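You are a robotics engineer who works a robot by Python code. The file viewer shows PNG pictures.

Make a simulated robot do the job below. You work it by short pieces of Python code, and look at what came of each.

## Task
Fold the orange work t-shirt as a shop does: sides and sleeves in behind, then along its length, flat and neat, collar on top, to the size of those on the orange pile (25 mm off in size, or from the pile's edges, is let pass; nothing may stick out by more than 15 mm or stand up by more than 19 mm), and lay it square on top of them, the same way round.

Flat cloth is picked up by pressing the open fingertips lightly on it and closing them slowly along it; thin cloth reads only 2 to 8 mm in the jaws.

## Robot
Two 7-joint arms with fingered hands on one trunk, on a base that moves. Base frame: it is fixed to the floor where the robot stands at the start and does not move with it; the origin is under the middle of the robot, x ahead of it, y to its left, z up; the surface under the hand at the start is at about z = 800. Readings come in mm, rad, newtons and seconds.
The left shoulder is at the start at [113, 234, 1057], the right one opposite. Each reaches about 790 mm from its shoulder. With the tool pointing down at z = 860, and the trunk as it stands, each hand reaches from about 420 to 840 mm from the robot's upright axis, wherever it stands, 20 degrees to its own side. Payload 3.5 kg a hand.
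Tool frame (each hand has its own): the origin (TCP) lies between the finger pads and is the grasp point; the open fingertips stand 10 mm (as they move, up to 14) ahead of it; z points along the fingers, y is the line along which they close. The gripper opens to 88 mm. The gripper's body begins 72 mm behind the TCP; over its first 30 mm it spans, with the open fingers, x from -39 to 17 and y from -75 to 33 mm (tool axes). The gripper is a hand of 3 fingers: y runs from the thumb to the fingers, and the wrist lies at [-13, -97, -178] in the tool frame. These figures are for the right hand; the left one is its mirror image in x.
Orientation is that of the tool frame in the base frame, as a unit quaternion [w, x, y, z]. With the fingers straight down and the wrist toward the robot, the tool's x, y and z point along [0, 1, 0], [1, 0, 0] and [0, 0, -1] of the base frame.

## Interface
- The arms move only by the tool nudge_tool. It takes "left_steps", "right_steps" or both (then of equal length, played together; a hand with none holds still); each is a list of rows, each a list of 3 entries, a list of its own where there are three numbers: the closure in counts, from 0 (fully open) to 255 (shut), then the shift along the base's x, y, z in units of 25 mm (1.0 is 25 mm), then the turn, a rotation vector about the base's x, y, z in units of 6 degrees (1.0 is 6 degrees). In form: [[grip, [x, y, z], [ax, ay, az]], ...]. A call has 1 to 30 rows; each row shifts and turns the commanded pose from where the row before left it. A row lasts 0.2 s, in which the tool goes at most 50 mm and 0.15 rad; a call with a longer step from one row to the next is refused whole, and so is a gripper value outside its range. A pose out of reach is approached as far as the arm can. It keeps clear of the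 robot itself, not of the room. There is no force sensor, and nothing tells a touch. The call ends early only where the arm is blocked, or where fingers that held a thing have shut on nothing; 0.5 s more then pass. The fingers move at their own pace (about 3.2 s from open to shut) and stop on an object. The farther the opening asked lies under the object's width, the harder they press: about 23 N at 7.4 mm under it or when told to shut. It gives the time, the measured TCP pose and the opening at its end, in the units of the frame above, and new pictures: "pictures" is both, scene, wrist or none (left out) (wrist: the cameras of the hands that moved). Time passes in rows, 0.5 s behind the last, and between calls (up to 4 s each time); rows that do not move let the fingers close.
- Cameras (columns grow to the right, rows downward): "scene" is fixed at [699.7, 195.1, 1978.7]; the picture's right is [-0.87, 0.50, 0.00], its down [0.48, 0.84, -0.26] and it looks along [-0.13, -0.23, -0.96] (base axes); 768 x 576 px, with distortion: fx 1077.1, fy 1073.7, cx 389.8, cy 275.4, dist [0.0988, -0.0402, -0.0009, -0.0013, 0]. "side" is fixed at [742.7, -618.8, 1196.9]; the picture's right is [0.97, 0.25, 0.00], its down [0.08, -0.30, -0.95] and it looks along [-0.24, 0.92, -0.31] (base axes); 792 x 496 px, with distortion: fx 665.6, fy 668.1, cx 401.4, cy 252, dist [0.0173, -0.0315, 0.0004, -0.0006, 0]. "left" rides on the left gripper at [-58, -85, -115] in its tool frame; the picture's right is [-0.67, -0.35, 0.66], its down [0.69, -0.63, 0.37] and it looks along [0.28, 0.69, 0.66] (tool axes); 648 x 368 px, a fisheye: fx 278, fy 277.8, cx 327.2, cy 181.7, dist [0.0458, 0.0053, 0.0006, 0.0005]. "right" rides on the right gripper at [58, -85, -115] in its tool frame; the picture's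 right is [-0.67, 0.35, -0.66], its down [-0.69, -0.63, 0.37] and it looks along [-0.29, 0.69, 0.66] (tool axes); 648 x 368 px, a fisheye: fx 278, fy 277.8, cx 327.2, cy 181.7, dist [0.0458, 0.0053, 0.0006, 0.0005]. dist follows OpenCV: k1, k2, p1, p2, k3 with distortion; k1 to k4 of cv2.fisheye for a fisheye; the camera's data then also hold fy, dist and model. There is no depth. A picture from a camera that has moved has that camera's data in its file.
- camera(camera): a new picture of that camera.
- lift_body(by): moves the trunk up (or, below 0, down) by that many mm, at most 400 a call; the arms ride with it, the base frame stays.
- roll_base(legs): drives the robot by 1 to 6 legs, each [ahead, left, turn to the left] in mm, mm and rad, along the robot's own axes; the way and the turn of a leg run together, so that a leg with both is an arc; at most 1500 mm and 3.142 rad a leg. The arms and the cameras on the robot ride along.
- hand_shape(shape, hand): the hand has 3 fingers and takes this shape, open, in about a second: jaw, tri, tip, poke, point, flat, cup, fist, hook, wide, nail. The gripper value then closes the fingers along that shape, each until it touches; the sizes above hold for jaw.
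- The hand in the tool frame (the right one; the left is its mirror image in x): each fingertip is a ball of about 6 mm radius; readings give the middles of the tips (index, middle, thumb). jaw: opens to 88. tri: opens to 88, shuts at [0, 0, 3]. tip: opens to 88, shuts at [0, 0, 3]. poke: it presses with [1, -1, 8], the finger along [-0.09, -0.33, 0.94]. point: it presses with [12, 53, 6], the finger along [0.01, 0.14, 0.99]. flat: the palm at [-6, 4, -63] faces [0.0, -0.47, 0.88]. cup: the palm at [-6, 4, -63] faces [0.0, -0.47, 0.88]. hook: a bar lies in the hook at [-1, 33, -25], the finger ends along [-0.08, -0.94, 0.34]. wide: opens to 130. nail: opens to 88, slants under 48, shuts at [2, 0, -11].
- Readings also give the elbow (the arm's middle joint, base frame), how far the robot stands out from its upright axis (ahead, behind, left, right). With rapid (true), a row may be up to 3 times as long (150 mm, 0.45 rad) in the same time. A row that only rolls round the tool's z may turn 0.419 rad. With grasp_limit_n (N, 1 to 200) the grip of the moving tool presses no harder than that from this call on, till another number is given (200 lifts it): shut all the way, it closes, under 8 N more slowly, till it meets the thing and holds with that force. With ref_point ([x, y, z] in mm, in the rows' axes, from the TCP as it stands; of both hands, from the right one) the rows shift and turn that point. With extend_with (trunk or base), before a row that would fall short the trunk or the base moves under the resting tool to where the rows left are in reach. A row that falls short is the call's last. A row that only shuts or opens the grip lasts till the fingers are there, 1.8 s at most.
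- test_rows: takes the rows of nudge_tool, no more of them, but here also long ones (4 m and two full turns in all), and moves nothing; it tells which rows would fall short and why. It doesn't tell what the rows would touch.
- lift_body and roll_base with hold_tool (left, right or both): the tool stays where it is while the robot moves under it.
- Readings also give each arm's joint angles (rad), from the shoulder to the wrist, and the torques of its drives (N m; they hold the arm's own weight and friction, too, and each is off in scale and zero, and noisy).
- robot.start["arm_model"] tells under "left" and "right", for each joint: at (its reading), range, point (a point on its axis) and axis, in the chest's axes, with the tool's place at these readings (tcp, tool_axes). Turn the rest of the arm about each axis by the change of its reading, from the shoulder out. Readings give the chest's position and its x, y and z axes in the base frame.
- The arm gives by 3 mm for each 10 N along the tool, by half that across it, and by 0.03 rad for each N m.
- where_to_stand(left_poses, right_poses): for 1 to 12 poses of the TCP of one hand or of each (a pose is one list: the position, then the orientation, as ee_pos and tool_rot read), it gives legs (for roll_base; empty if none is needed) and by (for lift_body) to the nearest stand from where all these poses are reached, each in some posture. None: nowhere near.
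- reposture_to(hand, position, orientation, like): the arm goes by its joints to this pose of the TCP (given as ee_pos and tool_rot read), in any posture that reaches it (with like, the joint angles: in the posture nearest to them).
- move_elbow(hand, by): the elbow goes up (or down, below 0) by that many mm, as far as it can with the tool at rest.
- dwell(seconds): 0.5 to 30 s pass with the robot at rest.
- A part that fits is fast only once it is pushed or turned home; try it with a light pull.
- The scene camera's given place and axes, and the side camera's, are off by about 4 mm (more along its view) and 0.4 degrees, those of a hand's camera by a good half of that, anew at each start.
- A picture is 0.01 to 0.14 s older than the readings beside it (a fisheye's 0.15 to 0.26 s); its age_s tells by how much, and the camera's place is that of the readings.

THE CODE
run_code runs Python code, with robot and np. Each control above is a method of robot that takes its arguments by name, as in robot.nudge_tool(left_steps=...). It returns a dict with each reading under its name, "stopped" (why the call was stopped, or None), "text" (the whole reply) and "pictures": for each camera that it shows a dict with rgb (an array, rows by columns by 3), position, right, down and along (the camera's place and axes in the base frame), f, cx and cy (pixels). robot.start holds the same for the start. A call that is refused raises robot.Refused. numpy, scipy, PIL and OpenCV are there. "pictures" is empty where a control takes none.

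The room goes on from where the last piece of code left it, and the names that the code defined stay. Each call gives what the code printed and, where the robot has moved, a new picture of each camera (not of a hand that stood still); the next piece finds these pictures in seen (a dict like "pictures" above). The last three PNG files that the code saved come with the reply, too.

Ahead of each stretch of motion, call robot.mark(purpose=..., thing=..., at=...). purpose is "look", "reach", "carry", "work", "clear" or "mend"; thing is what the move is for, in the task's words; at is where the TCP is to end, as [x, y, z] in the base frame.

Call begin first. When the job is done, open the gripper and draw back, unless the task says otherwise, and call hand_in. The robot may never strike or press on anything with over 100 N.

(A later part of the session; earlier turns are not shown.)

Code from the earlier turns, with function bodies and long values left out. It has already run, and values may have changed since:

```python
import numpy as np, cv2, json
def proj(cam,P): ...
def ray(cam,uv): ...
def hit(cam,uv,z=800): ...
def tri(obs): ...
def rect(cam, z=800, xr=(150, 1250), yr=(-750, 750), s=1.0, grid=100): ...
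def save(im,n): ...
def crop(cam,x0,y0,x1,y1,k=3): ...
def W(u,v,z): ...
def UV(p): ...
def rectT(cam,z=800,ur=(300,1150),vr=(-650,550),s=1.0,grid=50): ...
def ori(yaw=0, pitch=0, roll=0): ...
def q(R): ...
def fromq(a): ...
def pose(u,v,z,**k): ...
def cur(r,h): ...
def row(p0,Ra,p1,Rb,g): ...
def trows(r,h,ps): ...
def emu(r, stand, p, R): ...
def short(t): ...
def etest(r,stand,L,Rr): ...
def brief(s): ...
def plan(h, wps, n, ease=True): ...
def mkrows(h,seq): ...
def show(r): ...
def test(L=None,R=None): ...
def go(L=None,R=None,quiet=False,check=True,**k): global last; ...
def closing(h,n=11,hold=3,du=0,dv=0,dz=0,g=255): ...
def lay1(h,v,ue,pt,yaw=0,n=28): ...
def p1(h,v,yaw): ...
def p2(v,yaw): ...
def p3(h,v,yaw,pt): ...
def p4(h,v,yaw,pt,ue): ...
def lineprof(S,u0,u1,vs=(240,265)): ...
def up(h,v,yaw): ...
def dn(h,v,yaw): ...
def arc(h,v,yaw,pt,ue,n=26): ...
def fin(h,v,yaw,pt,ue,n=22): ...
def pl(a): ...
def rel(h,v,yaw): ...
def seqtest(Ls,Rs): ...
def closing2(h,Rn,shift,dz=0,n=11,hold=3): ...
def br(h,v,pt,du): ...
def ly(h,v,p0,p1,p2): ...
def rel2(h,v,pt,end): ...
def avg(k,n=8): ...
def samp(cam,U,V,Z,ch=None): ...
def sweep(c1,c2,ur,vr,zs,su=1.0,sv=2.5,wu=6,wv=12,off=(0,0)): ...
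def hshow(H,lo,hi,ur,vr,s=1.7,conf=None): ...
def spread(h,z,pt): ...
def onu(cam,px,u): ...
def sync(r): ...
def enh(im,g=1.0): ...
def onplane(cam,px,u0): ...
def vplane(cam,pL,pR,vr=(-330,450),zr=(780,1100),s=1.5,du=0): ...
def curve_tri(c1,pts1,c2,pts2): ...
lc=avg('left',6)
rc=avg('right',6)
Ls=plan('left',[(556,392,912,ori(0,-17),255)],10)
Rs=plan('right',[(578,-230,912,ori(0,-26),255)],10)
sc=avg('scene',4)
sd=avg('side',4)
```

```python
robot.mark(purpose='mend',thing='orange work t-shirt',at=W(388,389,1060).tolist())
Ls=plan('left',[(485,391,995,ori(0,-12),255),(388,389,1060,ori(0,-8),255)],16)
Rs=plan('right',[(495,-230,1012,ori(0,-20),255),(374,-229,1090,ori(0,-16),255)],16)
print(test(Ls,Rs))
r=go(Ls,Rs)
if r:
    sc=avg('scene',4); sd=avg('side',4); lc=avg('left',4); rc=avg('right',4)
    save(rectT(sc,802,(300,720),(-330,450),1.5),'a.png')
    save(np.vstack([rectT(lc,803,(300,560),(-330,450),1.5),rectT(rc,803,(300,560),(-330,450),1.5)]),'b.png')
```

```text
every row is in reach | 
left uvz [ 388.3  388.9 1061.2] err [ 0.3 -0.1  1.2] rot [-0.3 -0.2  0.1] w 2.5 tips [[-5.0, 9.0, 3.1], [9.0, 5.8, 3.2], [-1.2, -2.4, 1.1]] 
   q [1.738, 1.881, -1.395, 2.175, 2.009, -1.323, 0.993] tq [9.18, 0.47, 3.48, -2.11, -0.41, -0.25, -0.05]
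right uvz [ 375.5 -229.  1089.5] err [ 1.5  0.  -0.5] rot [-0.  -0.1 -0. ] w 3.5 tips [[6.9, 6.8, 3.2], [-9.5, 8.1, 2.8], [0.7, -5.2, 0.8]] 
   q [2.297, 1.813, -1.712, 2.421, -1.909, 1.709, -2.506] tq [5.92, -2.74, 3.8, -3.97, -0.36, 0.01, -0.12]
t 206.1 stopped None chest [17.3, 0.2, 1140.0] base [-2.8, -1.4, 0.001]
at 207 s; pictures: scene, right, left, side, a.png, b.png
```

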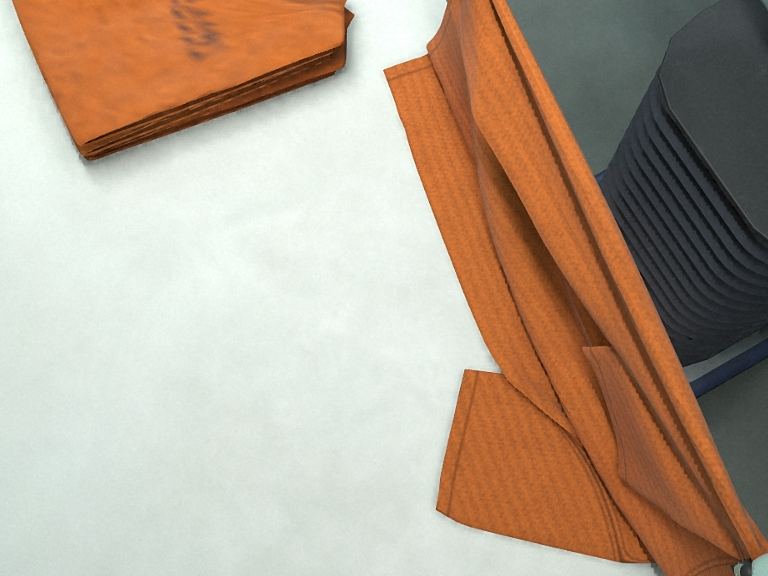

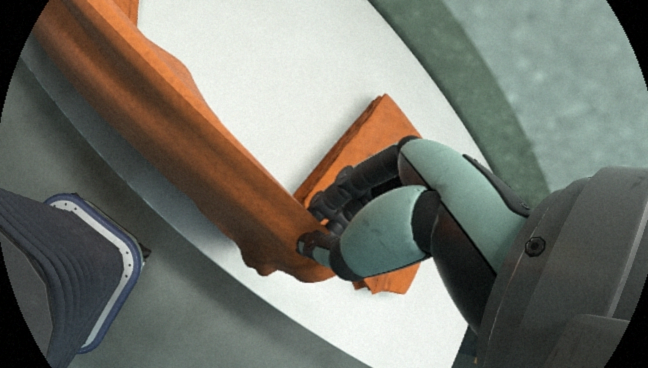

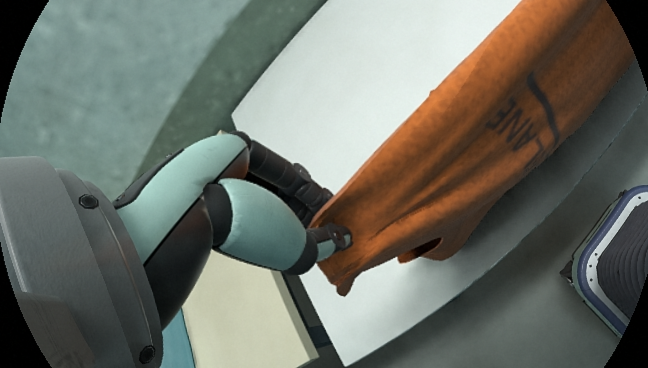

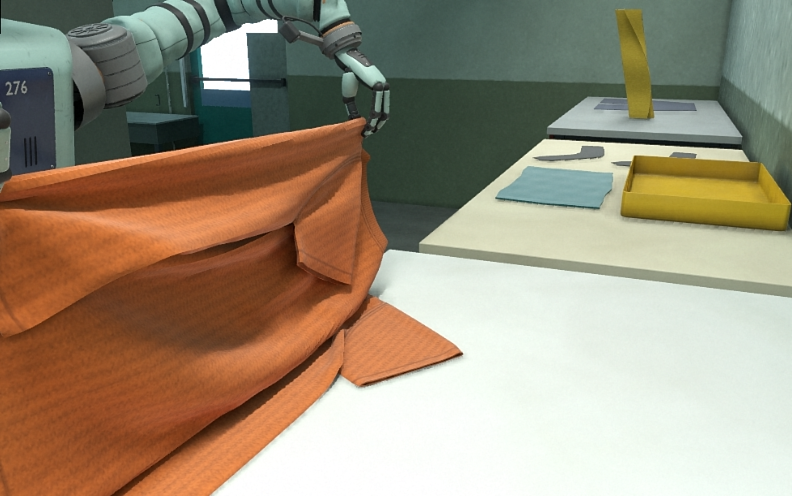

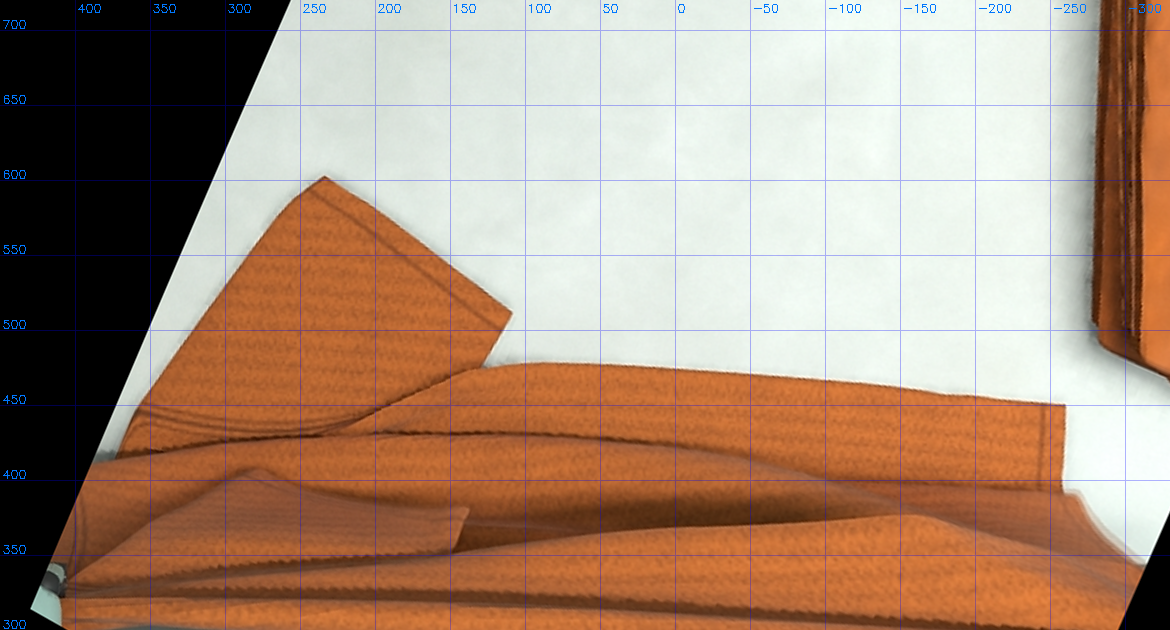

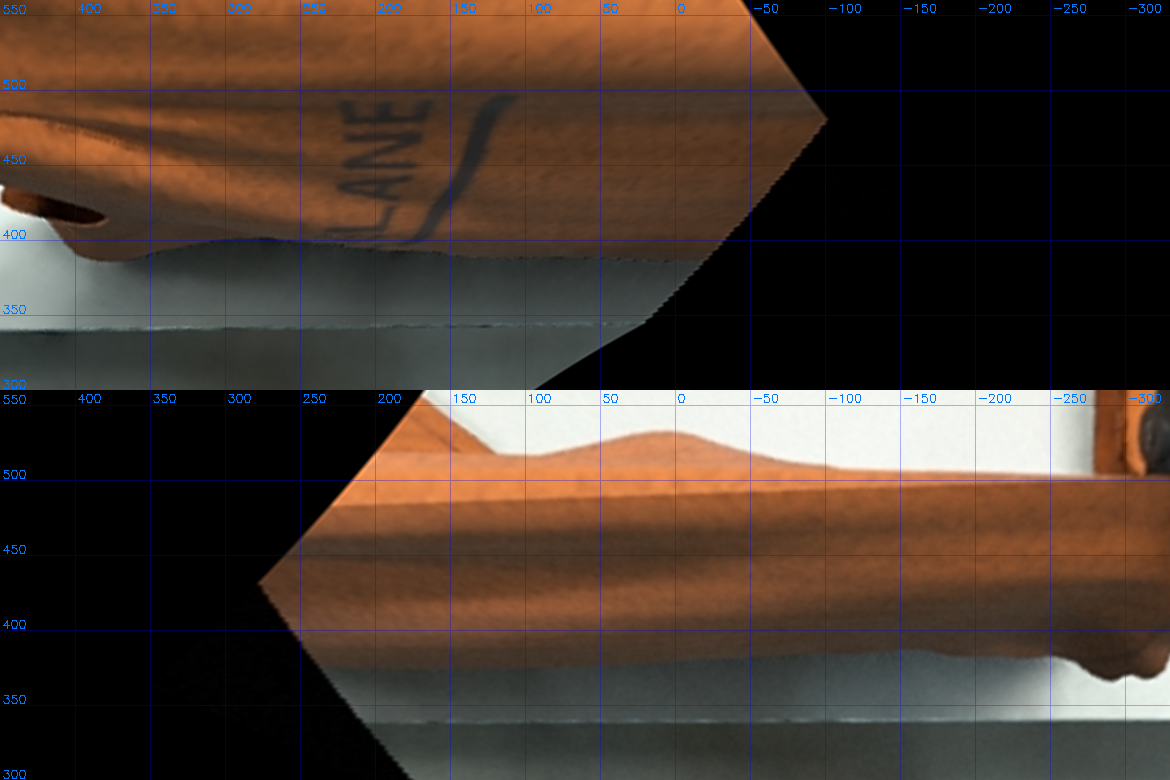

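```python
robot.mark(purpose='mend',thing='orange work t-shirt',at=W(335,-228,1058).tolist())
Ls=plan('left',[(384,389,1042,ori(0,-8),255)],9)
Rs=plan('right',[(345,-228,1077,ori(0,-16),255),(335,-228,1058,ori(0,-16),255)],9)
print(test(Ls,Rs))
r=go(Ls,Rs)
if r:
    sc=avg('scene',4); sd=avg('side',4); lc=avg('left',4); rc=avg('right',4)
    save(rectT(sc,802,(300,720),(-330,450),1.5),'a.png')
    save(np.vstack([rectT(lc,803,(300,560),(-330,450),1.5),rectT(rc,803,(300,560),(-330,450),1.5)]),'b.png')
    save(enh(crop(sc,360,0,560,200,5)),'c.png')
```

```text
right hand would fall short: row 8 (row 8: joint 4 at its end (1 is at the shoulder); short by 9.0 mm and 0.0 rad; another posture of the arm reaches the last pose) | 
NOT RUN: right hand would fall short: row 8 (row 8: joint 4 at its end (1 is at the shoulder); short by 9.0 mm and 0.0 rad; another posture of the arm reaches the last pose) |
at 207 s; pictures: scene, side
```

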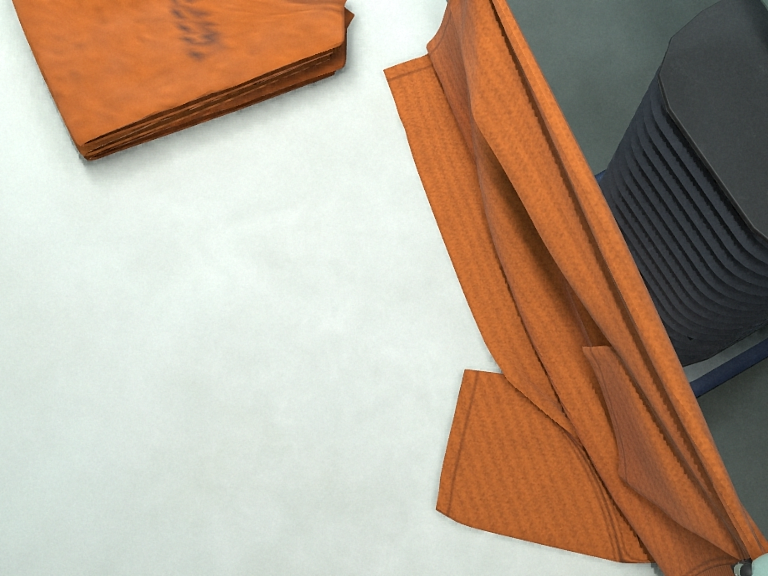

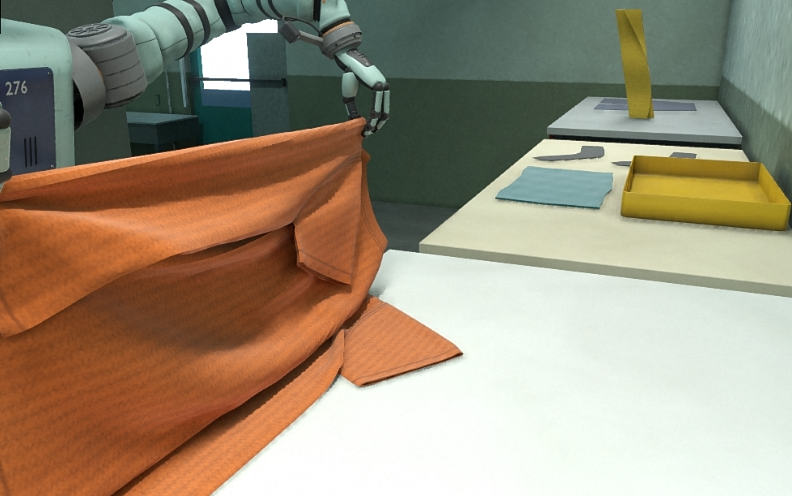

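```python
for pit in (-24,-30):
    Rs=plan('right',[(345,-228,1077,ori(0,(pit-16)/2),255),(333,-228,1058,ori(0,pit),255)],9)
    t=test(Ls,Rs); print(pit,t)
    if 'every row is in reach' in t: break
r=go(Ls,Rs)
if r:
    sc=avg('scene',4); sd=avg('side',4); lc=avg('left',4); rc=avg('right',4)
    save(rectT(sc,802,(300,720),(-330,450),1.5),'a.png')
    save(np.vstack([rectT(lc,803,(300,560),(-330,450),1.5),rectT(rc,803,(300,560),(-330,450),1.5)]),'b.png')
    save(enh(crop(sc,360,0,560,200,5)),'c.png')
```

```text
-24 every row is in reach | 
left uvz [ 384.3  389.2 1043.8] err [0.3 0.2 1.8] rot [-0.4 -0.   0.1] w 2.5 tips [[-5.0, 9.0, 3.1], [9.0, 5.8, 3.2], [-1.2, -2.4, 1.1]] 
   q [1.7, 1.894, -1.412, 2.206, 1.951, -1.265, 0.991] tq [9.29, 0.62, 3.86, -2.09, -0.55, -0.21, -0.04]
right uvz [ 334.3 -227.7 1057.5] err [ 1.3  0.3 -0.5] rot [ 0.  -0.4  0. ] w 3.5 tips [[6.9, 6.8, 3.2], [-9.5, 8.1, 2.8], [0.7, -5.2, 0.8]] 
   q [2.236, 1.843, -1.724, 2.517, -1.852, 1.707, -2.466] tq [5.25, -2.37, 3.83, -3.11, -0.34, 0.01, -0.01]
t 209.5 stopped None chest [17.4, 0.2, 1140.0] base [-2.8, -1.4, 0.001]
at 210 s; pictures: scene, right, left, side, a.png, b.png, c.png
```

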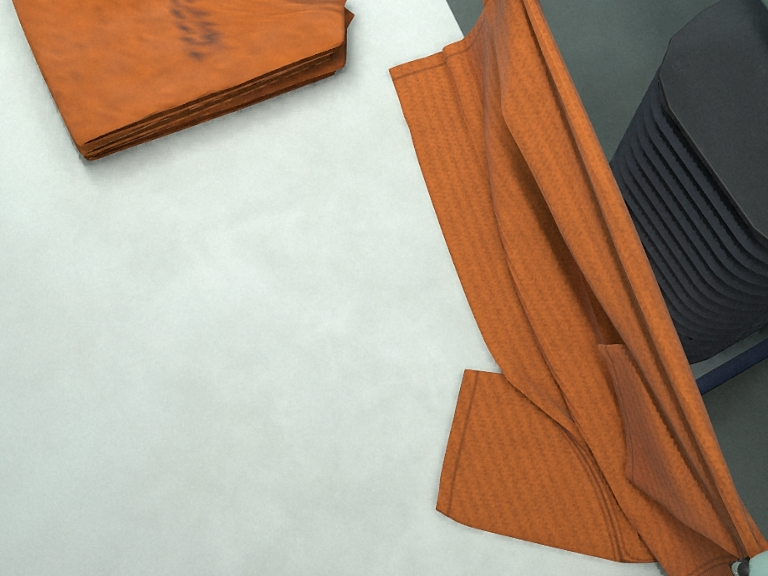

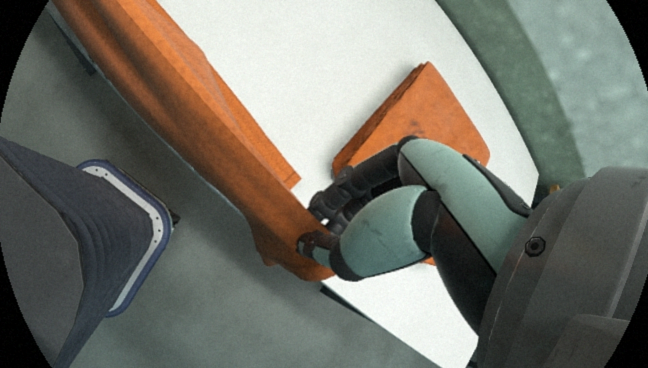

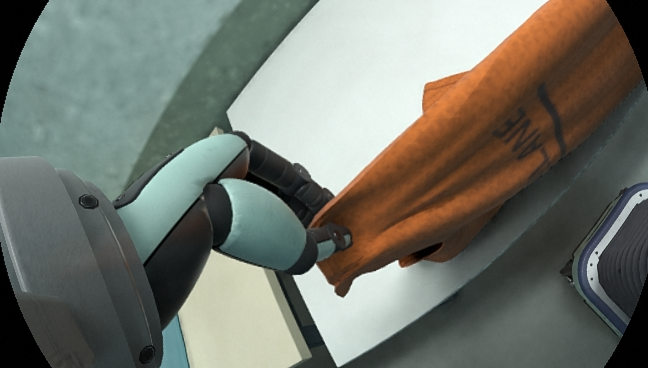

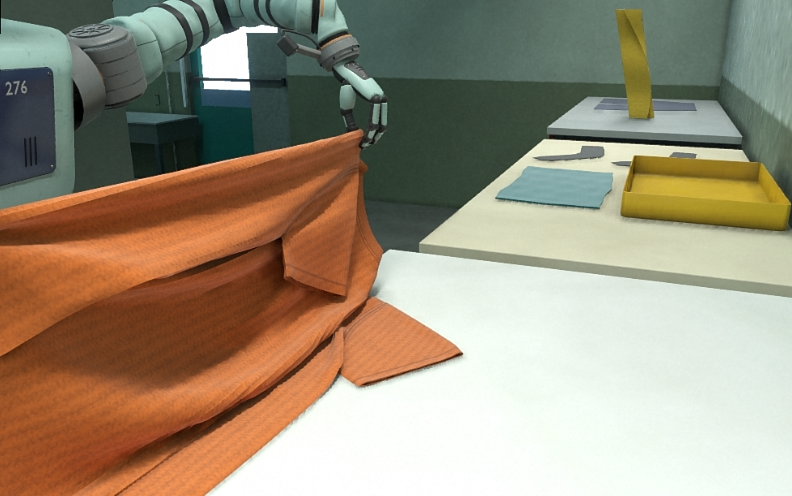

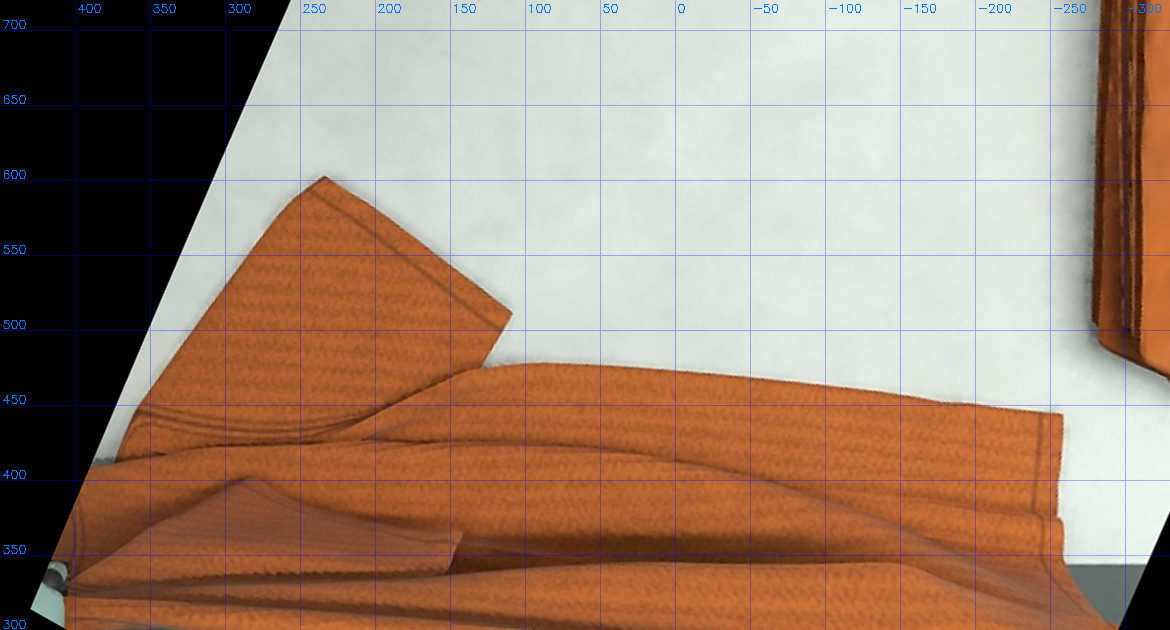

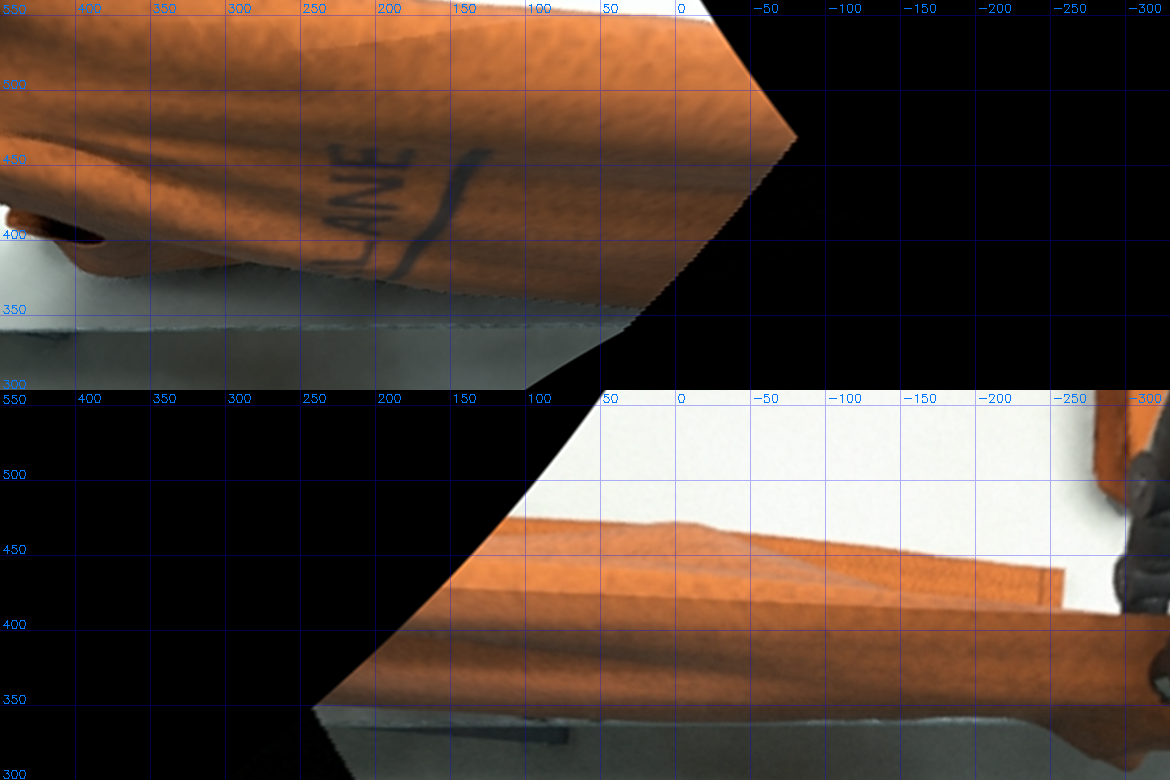

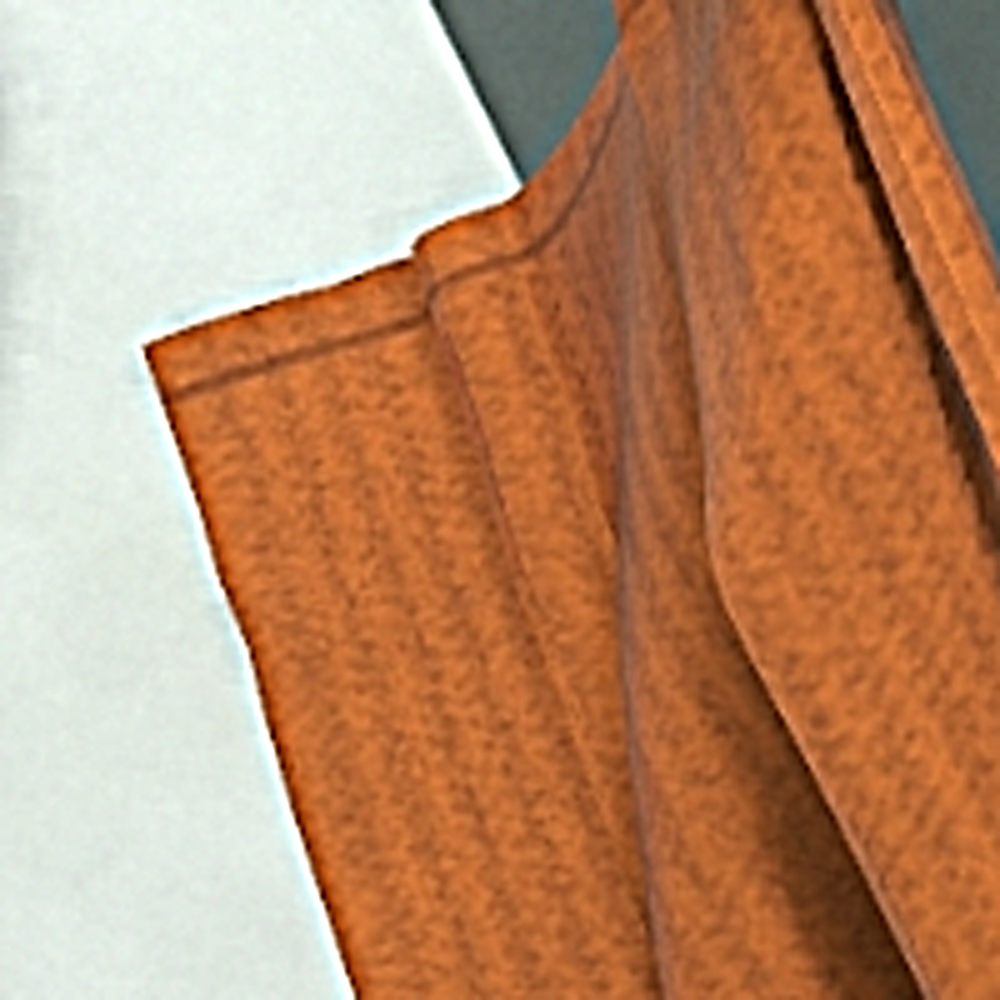

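```python
robot.mark(purpose='work',thing='orange work t-shirt',at=W(522,391,990).tolist())
Ls=plan('left',[(402,389,1029,ori(0,-9),255,0.8),(417,389,1008,ori(0,-10),255,1.6),(460,390,1001,ori(0,-12),255,2.6),(522,391,990,ori(0,-15),255,3.8)],19)
Rs=plan('right',[(362,-228,1051,ori(0,-24),255,0.8),(395,-229,1038,ori(0,-23),255,1.6),(440,-229,1018,ori(0,-22),255,2.6),(500,-229,990,ori(0,-22),255,3.8)],19)
r=go(Ls,Rs)
if r:
    sc=avg('scene',4); sd=avg('side',4); lc=avg('left',4); rc=avg('right',4)
    save(rectT(sc,802,(300,720),(-330,450),1.5),'a.png')
    save(enh(crop(sd,260,130,500,440,3.5)),'b.png')
    save(enh(crop(sc,320,0,520,200,4)),'c.png')
```

```text
left uvz [522.5 391.2 990.8] err [0.5 0.2 0.8] rot [-0.1 -0.1 -0. ] w 2.5 tips [[-5.0, 9.0, 3.1], [9.0, 5.8, 3.2], [-1.2, -2.4, 1.1]] 
   q [1.681, 1.384, -1.518, 1.593, 1.99, -1.281, 0.834] tq [16.65, 2.77, 4.12, -1.75, -0.56, -0.12, -0.05]
right uvz [ 501.4 -229.   988.7] err [ 1.4 -0.  -1.3] rot [-0.1  0.1  0.1] w 3.5 tips [[6.9, 6.8, 3.2], [-9.5, 8.1, 2.8], [0.7, -5.2, 0.8]] 
   q [2.016, 1.463, -1.89, 1.967, -1.869, 1.318, -2.527] tq [10.94, 1.89, 4.84, -2.93, -0.55, 0.05, 0.0]
t 214.1 stopped None chest [19.1, 0.1, 1140.0] base [-2.8, -1.4, 0.001]
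at 215 s; pictures: scene, right, left, side, a.png, b.png, c.png
```

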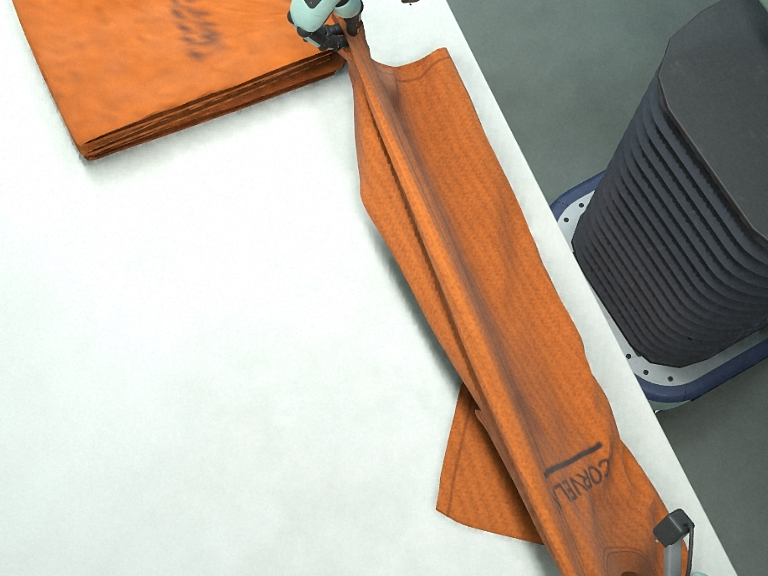

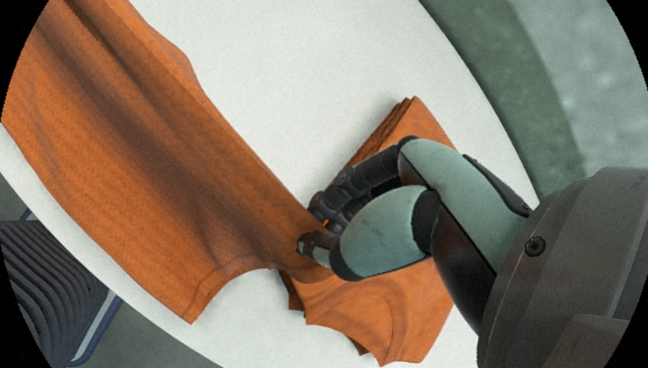

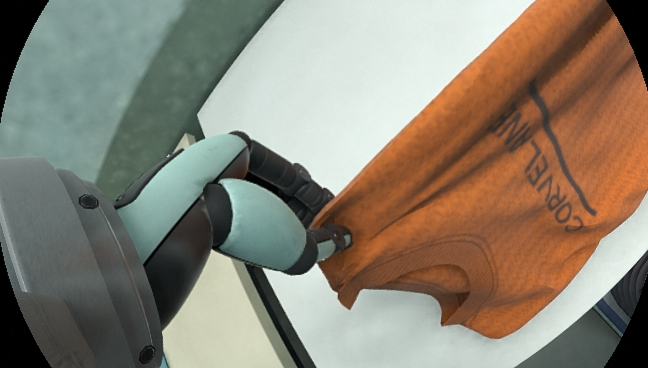

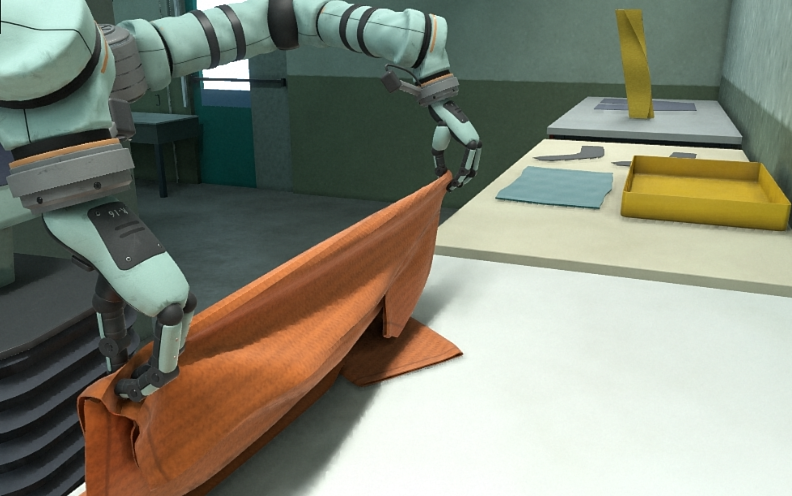

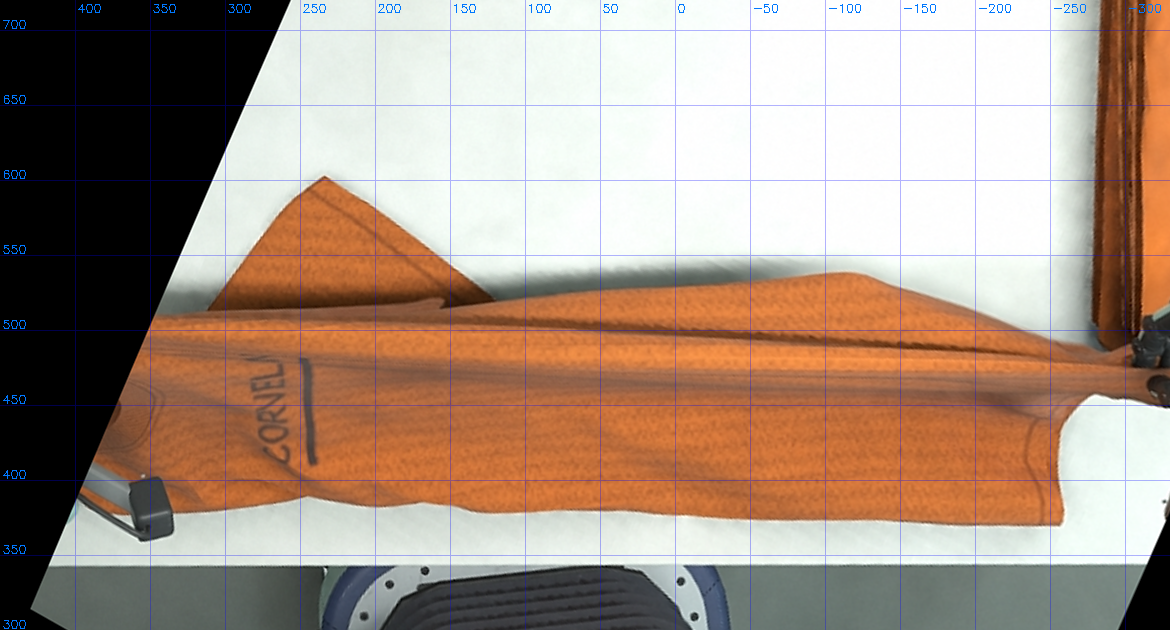

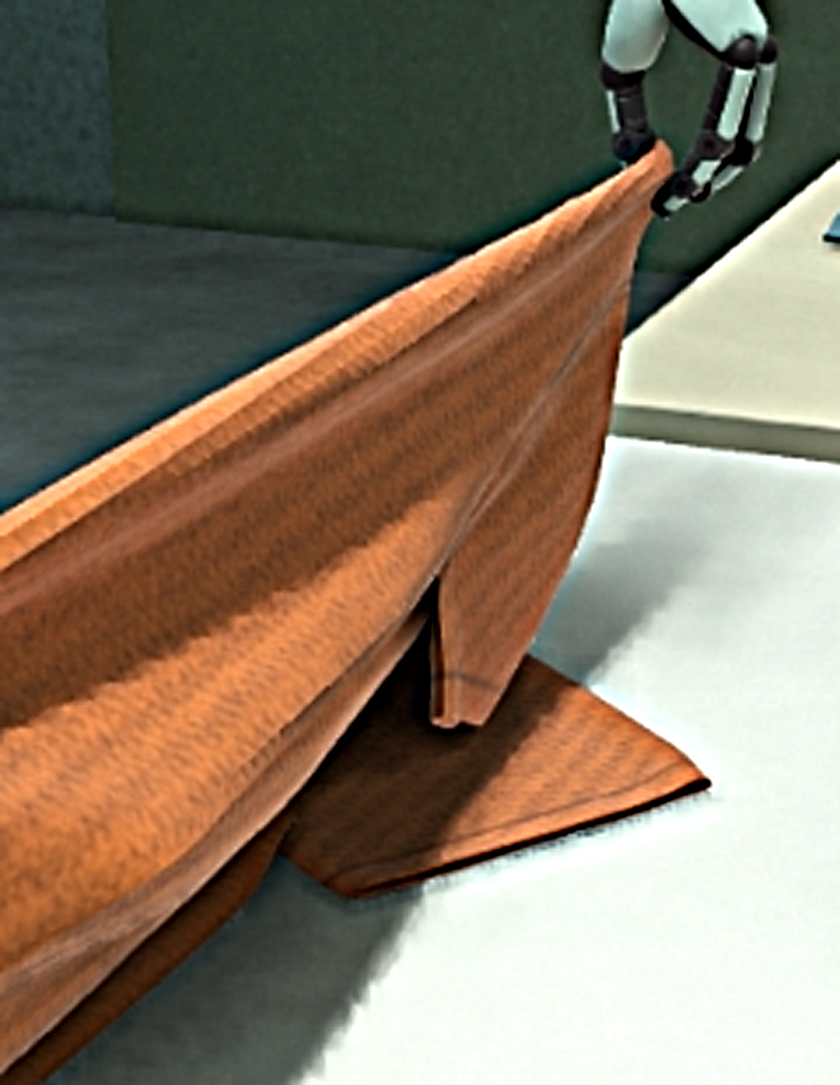

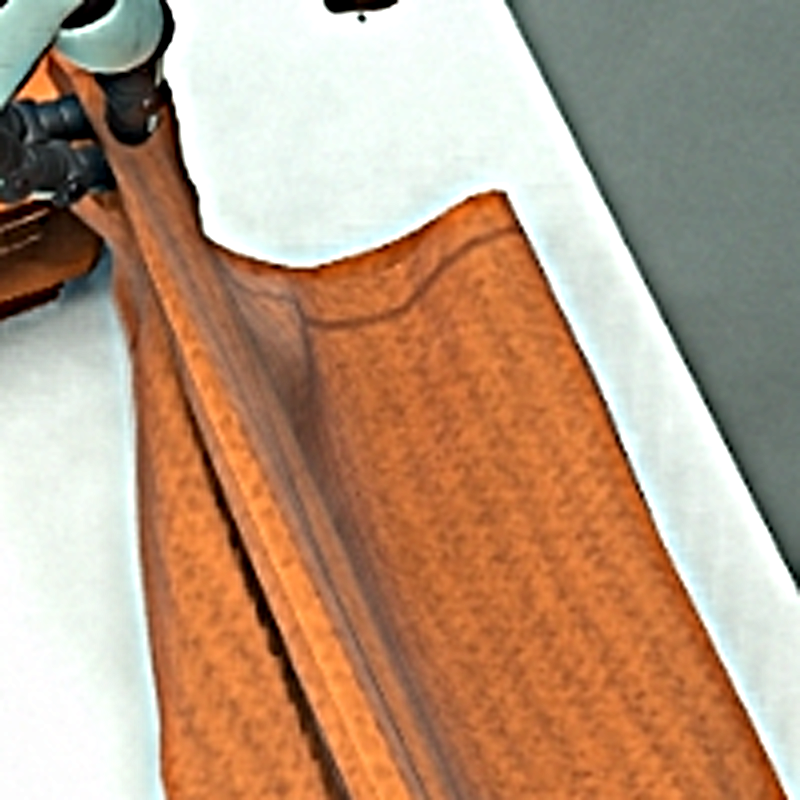

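```python
robot.mark(purpose='work',thing='orange work t-shirt',at=W(566,392,908).tolist())
Ls=plan('left',[(556,392,962,ori(0,-16),255),(566,392,908,ori(0,-17),255)],11)
Rs=plan('right',[(528,-229,960,ori(0,-24),255),(541,-229,906,ori(0,-27),255)],11)
r=go(Ls,Rs)
if r:
    sc=avg('scene',4); sd=avg('side',4); lc=avg('left',4); rc=avg('right',4)
    save(rectT(sc,802,(300,720),(-330,450),1.5),'a.png')
    save(enh(crop(sd,200,200,520,496,3.5)),'b.png')
```

```text
left uvz [566.6 392.3 909.3] err [0.6 0.3 1.3] rot [ 0.  -0.1 -0.1] w 2.5 tips [[-5.0, 9.0, 3.1], [9.0, 5.8, 3.2], [-1.2, -2.4, 1.1]] 
   q [1.536, 1.164, -1.513, 1.312, 1.934, -1.173, 0.707] tq [18.83, 3.65, 3.71, -1.82, -0.35, -0.19, -0.01]
right uvz [ 541.7 -229.2  905.2] err [ 0.7 -0.2 -0.8] rot [0.3 0.  0. ] w 3.5 tips [[6.9, 6.8, 3.2], [-9.5, 8.1, 2.8], [0.7, -5.2, 0.8]] 
   q [1.794, 1.267, -1.881, 1.696, -1.787, 1.176, -2.594] tq [12.39, 3.58, 4.64, -3.11, -0.4, 0.11, -0.1]
t 217.4 stopped None chest [19.4, 0.1, 1140.0] base [-2.8, -1.4, 0.001]
at 218 s; pictures: scene, right, left, side, a.png, b.png
```

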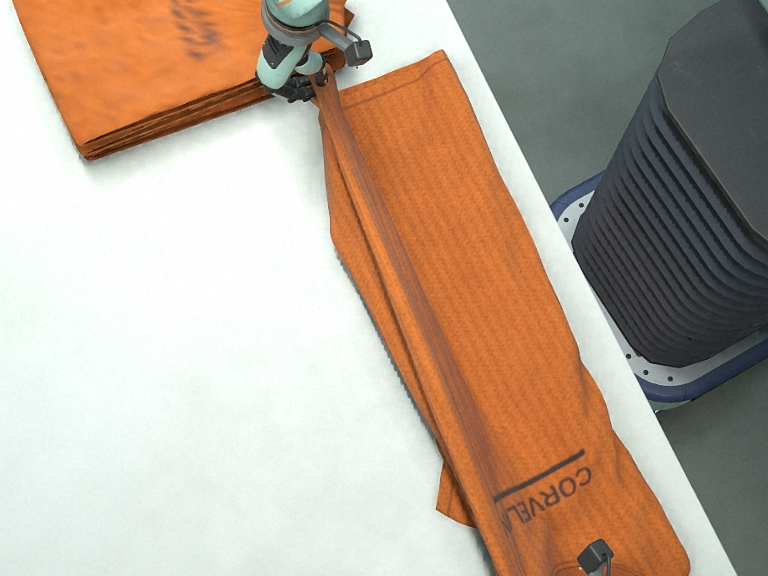

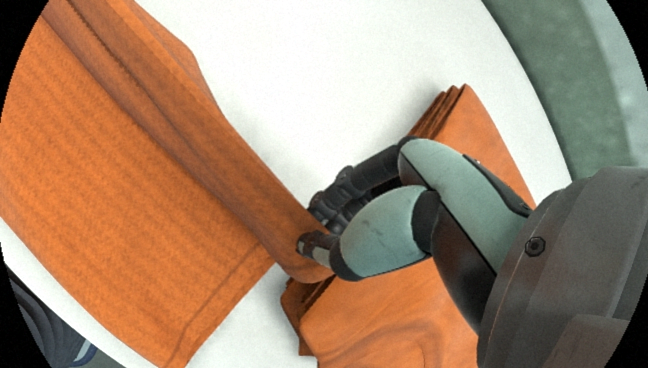

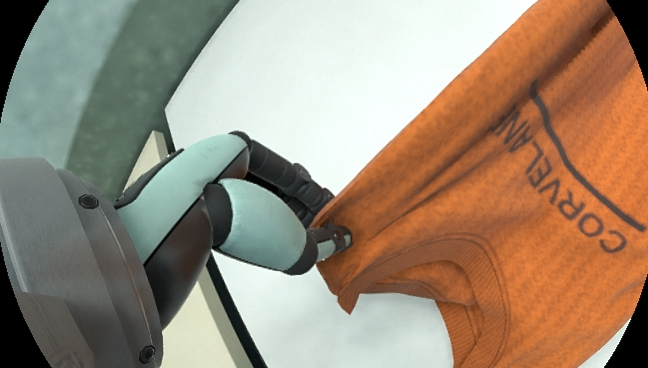

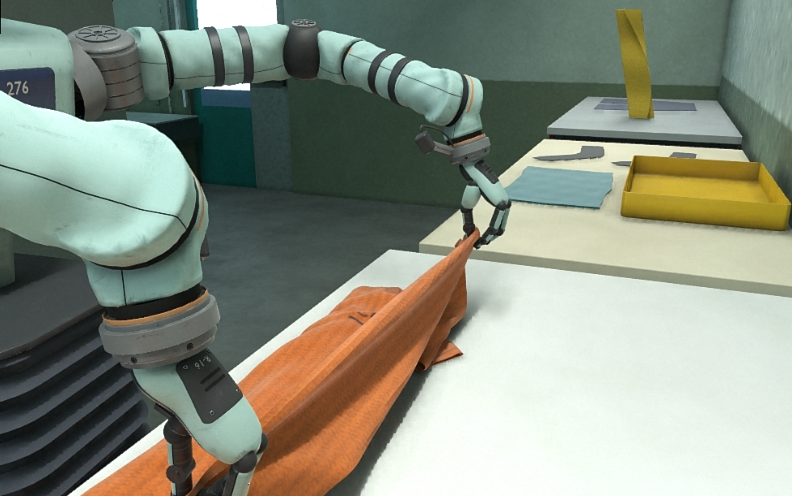

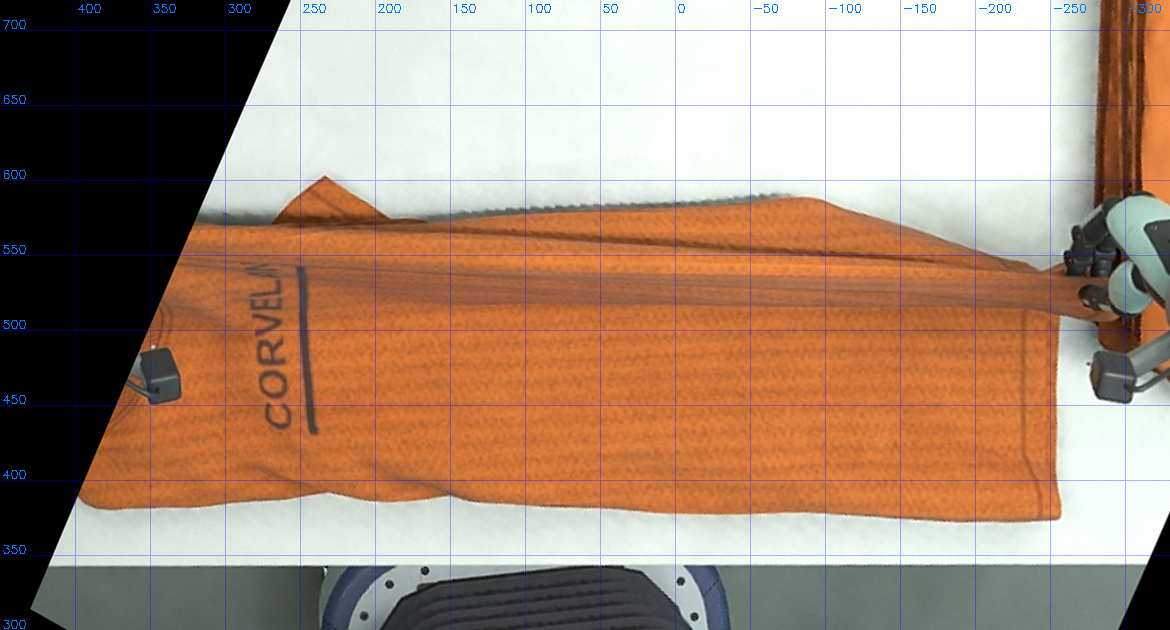

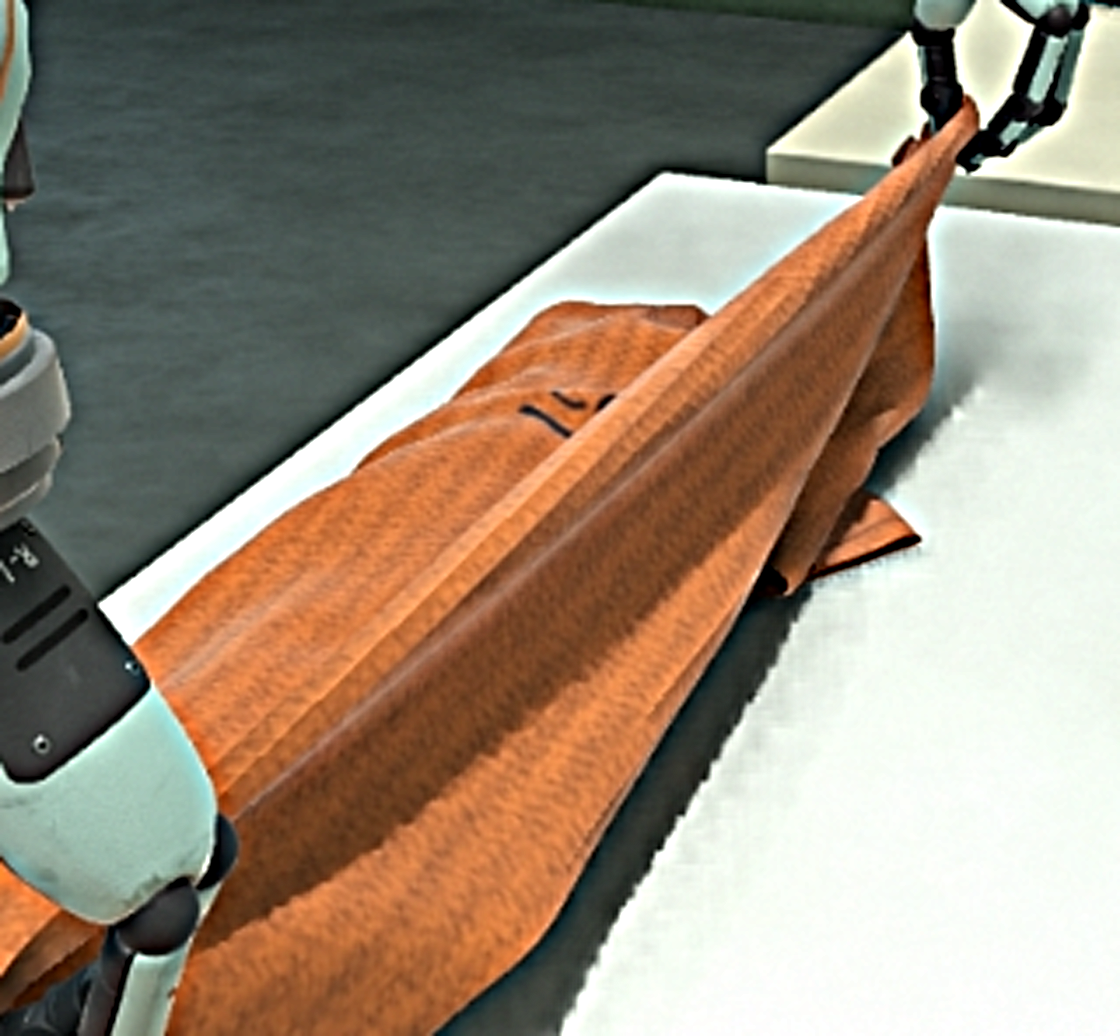

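```python
robot.mark(purpose='work',thing='orange work t-shirt',at=W(600,392,886).tolist())
Ls=plan('left',[(600,392,886,ori(0,-19),255)],8)
Rs=plan('right',[(594,-230,884,ori(0,-30),255)],8)
r=go(Ls,Rs)
if r:
    sc=avg('scene',4); sd=avg('side',4); lc=avg('left',4); rc=avg('right',4)
    save(rectT(sc,802,(300,720),(-330,450),1.5),'a.png')
    save(enh(crop(sd,260,220,540,496,4)),'b.png')
```

```text
left uvz [600.9 392.1 886.7] err [0.9 0.1 0.7] rot [-0.   0.  -0.1] w 2.5 tips [[-5.0, 9.0, 3.1], [9.0, 5.8, 3.2], [-1.2, -2.4, 1.1]] 
   q [1.506, 0.988, -1.485, 1.016, 2.002, -1.216, 0.572] tq [21.51, 4.8, 2.83, -1.43, -0.56, -0.06, 0.01]
right uvz [ 595.5 -229.8  882.6] err [ 1.5  0.2 -1.4] rot [ 0.2 -0.  -0.1] w 3.5 tips [[4.6, 7.4, 3.0], [-9.5, 8.1, 2.8], [0.3, -5.5, 1.8]] 
   q [1.71, 1.082, -1.848, 1.335, -1.655, 1.22, -2.831] tq [14.73, 5.26, 3.95, -3.4, -0.45, 0.02, -0.07]
t 219.6 stopped None chest [20.2, -0.1, 1140.0] base [-2.8, -1.4, 0.001]
at 220 s; pictures: scene, right, left, side, a.png, b.png
```

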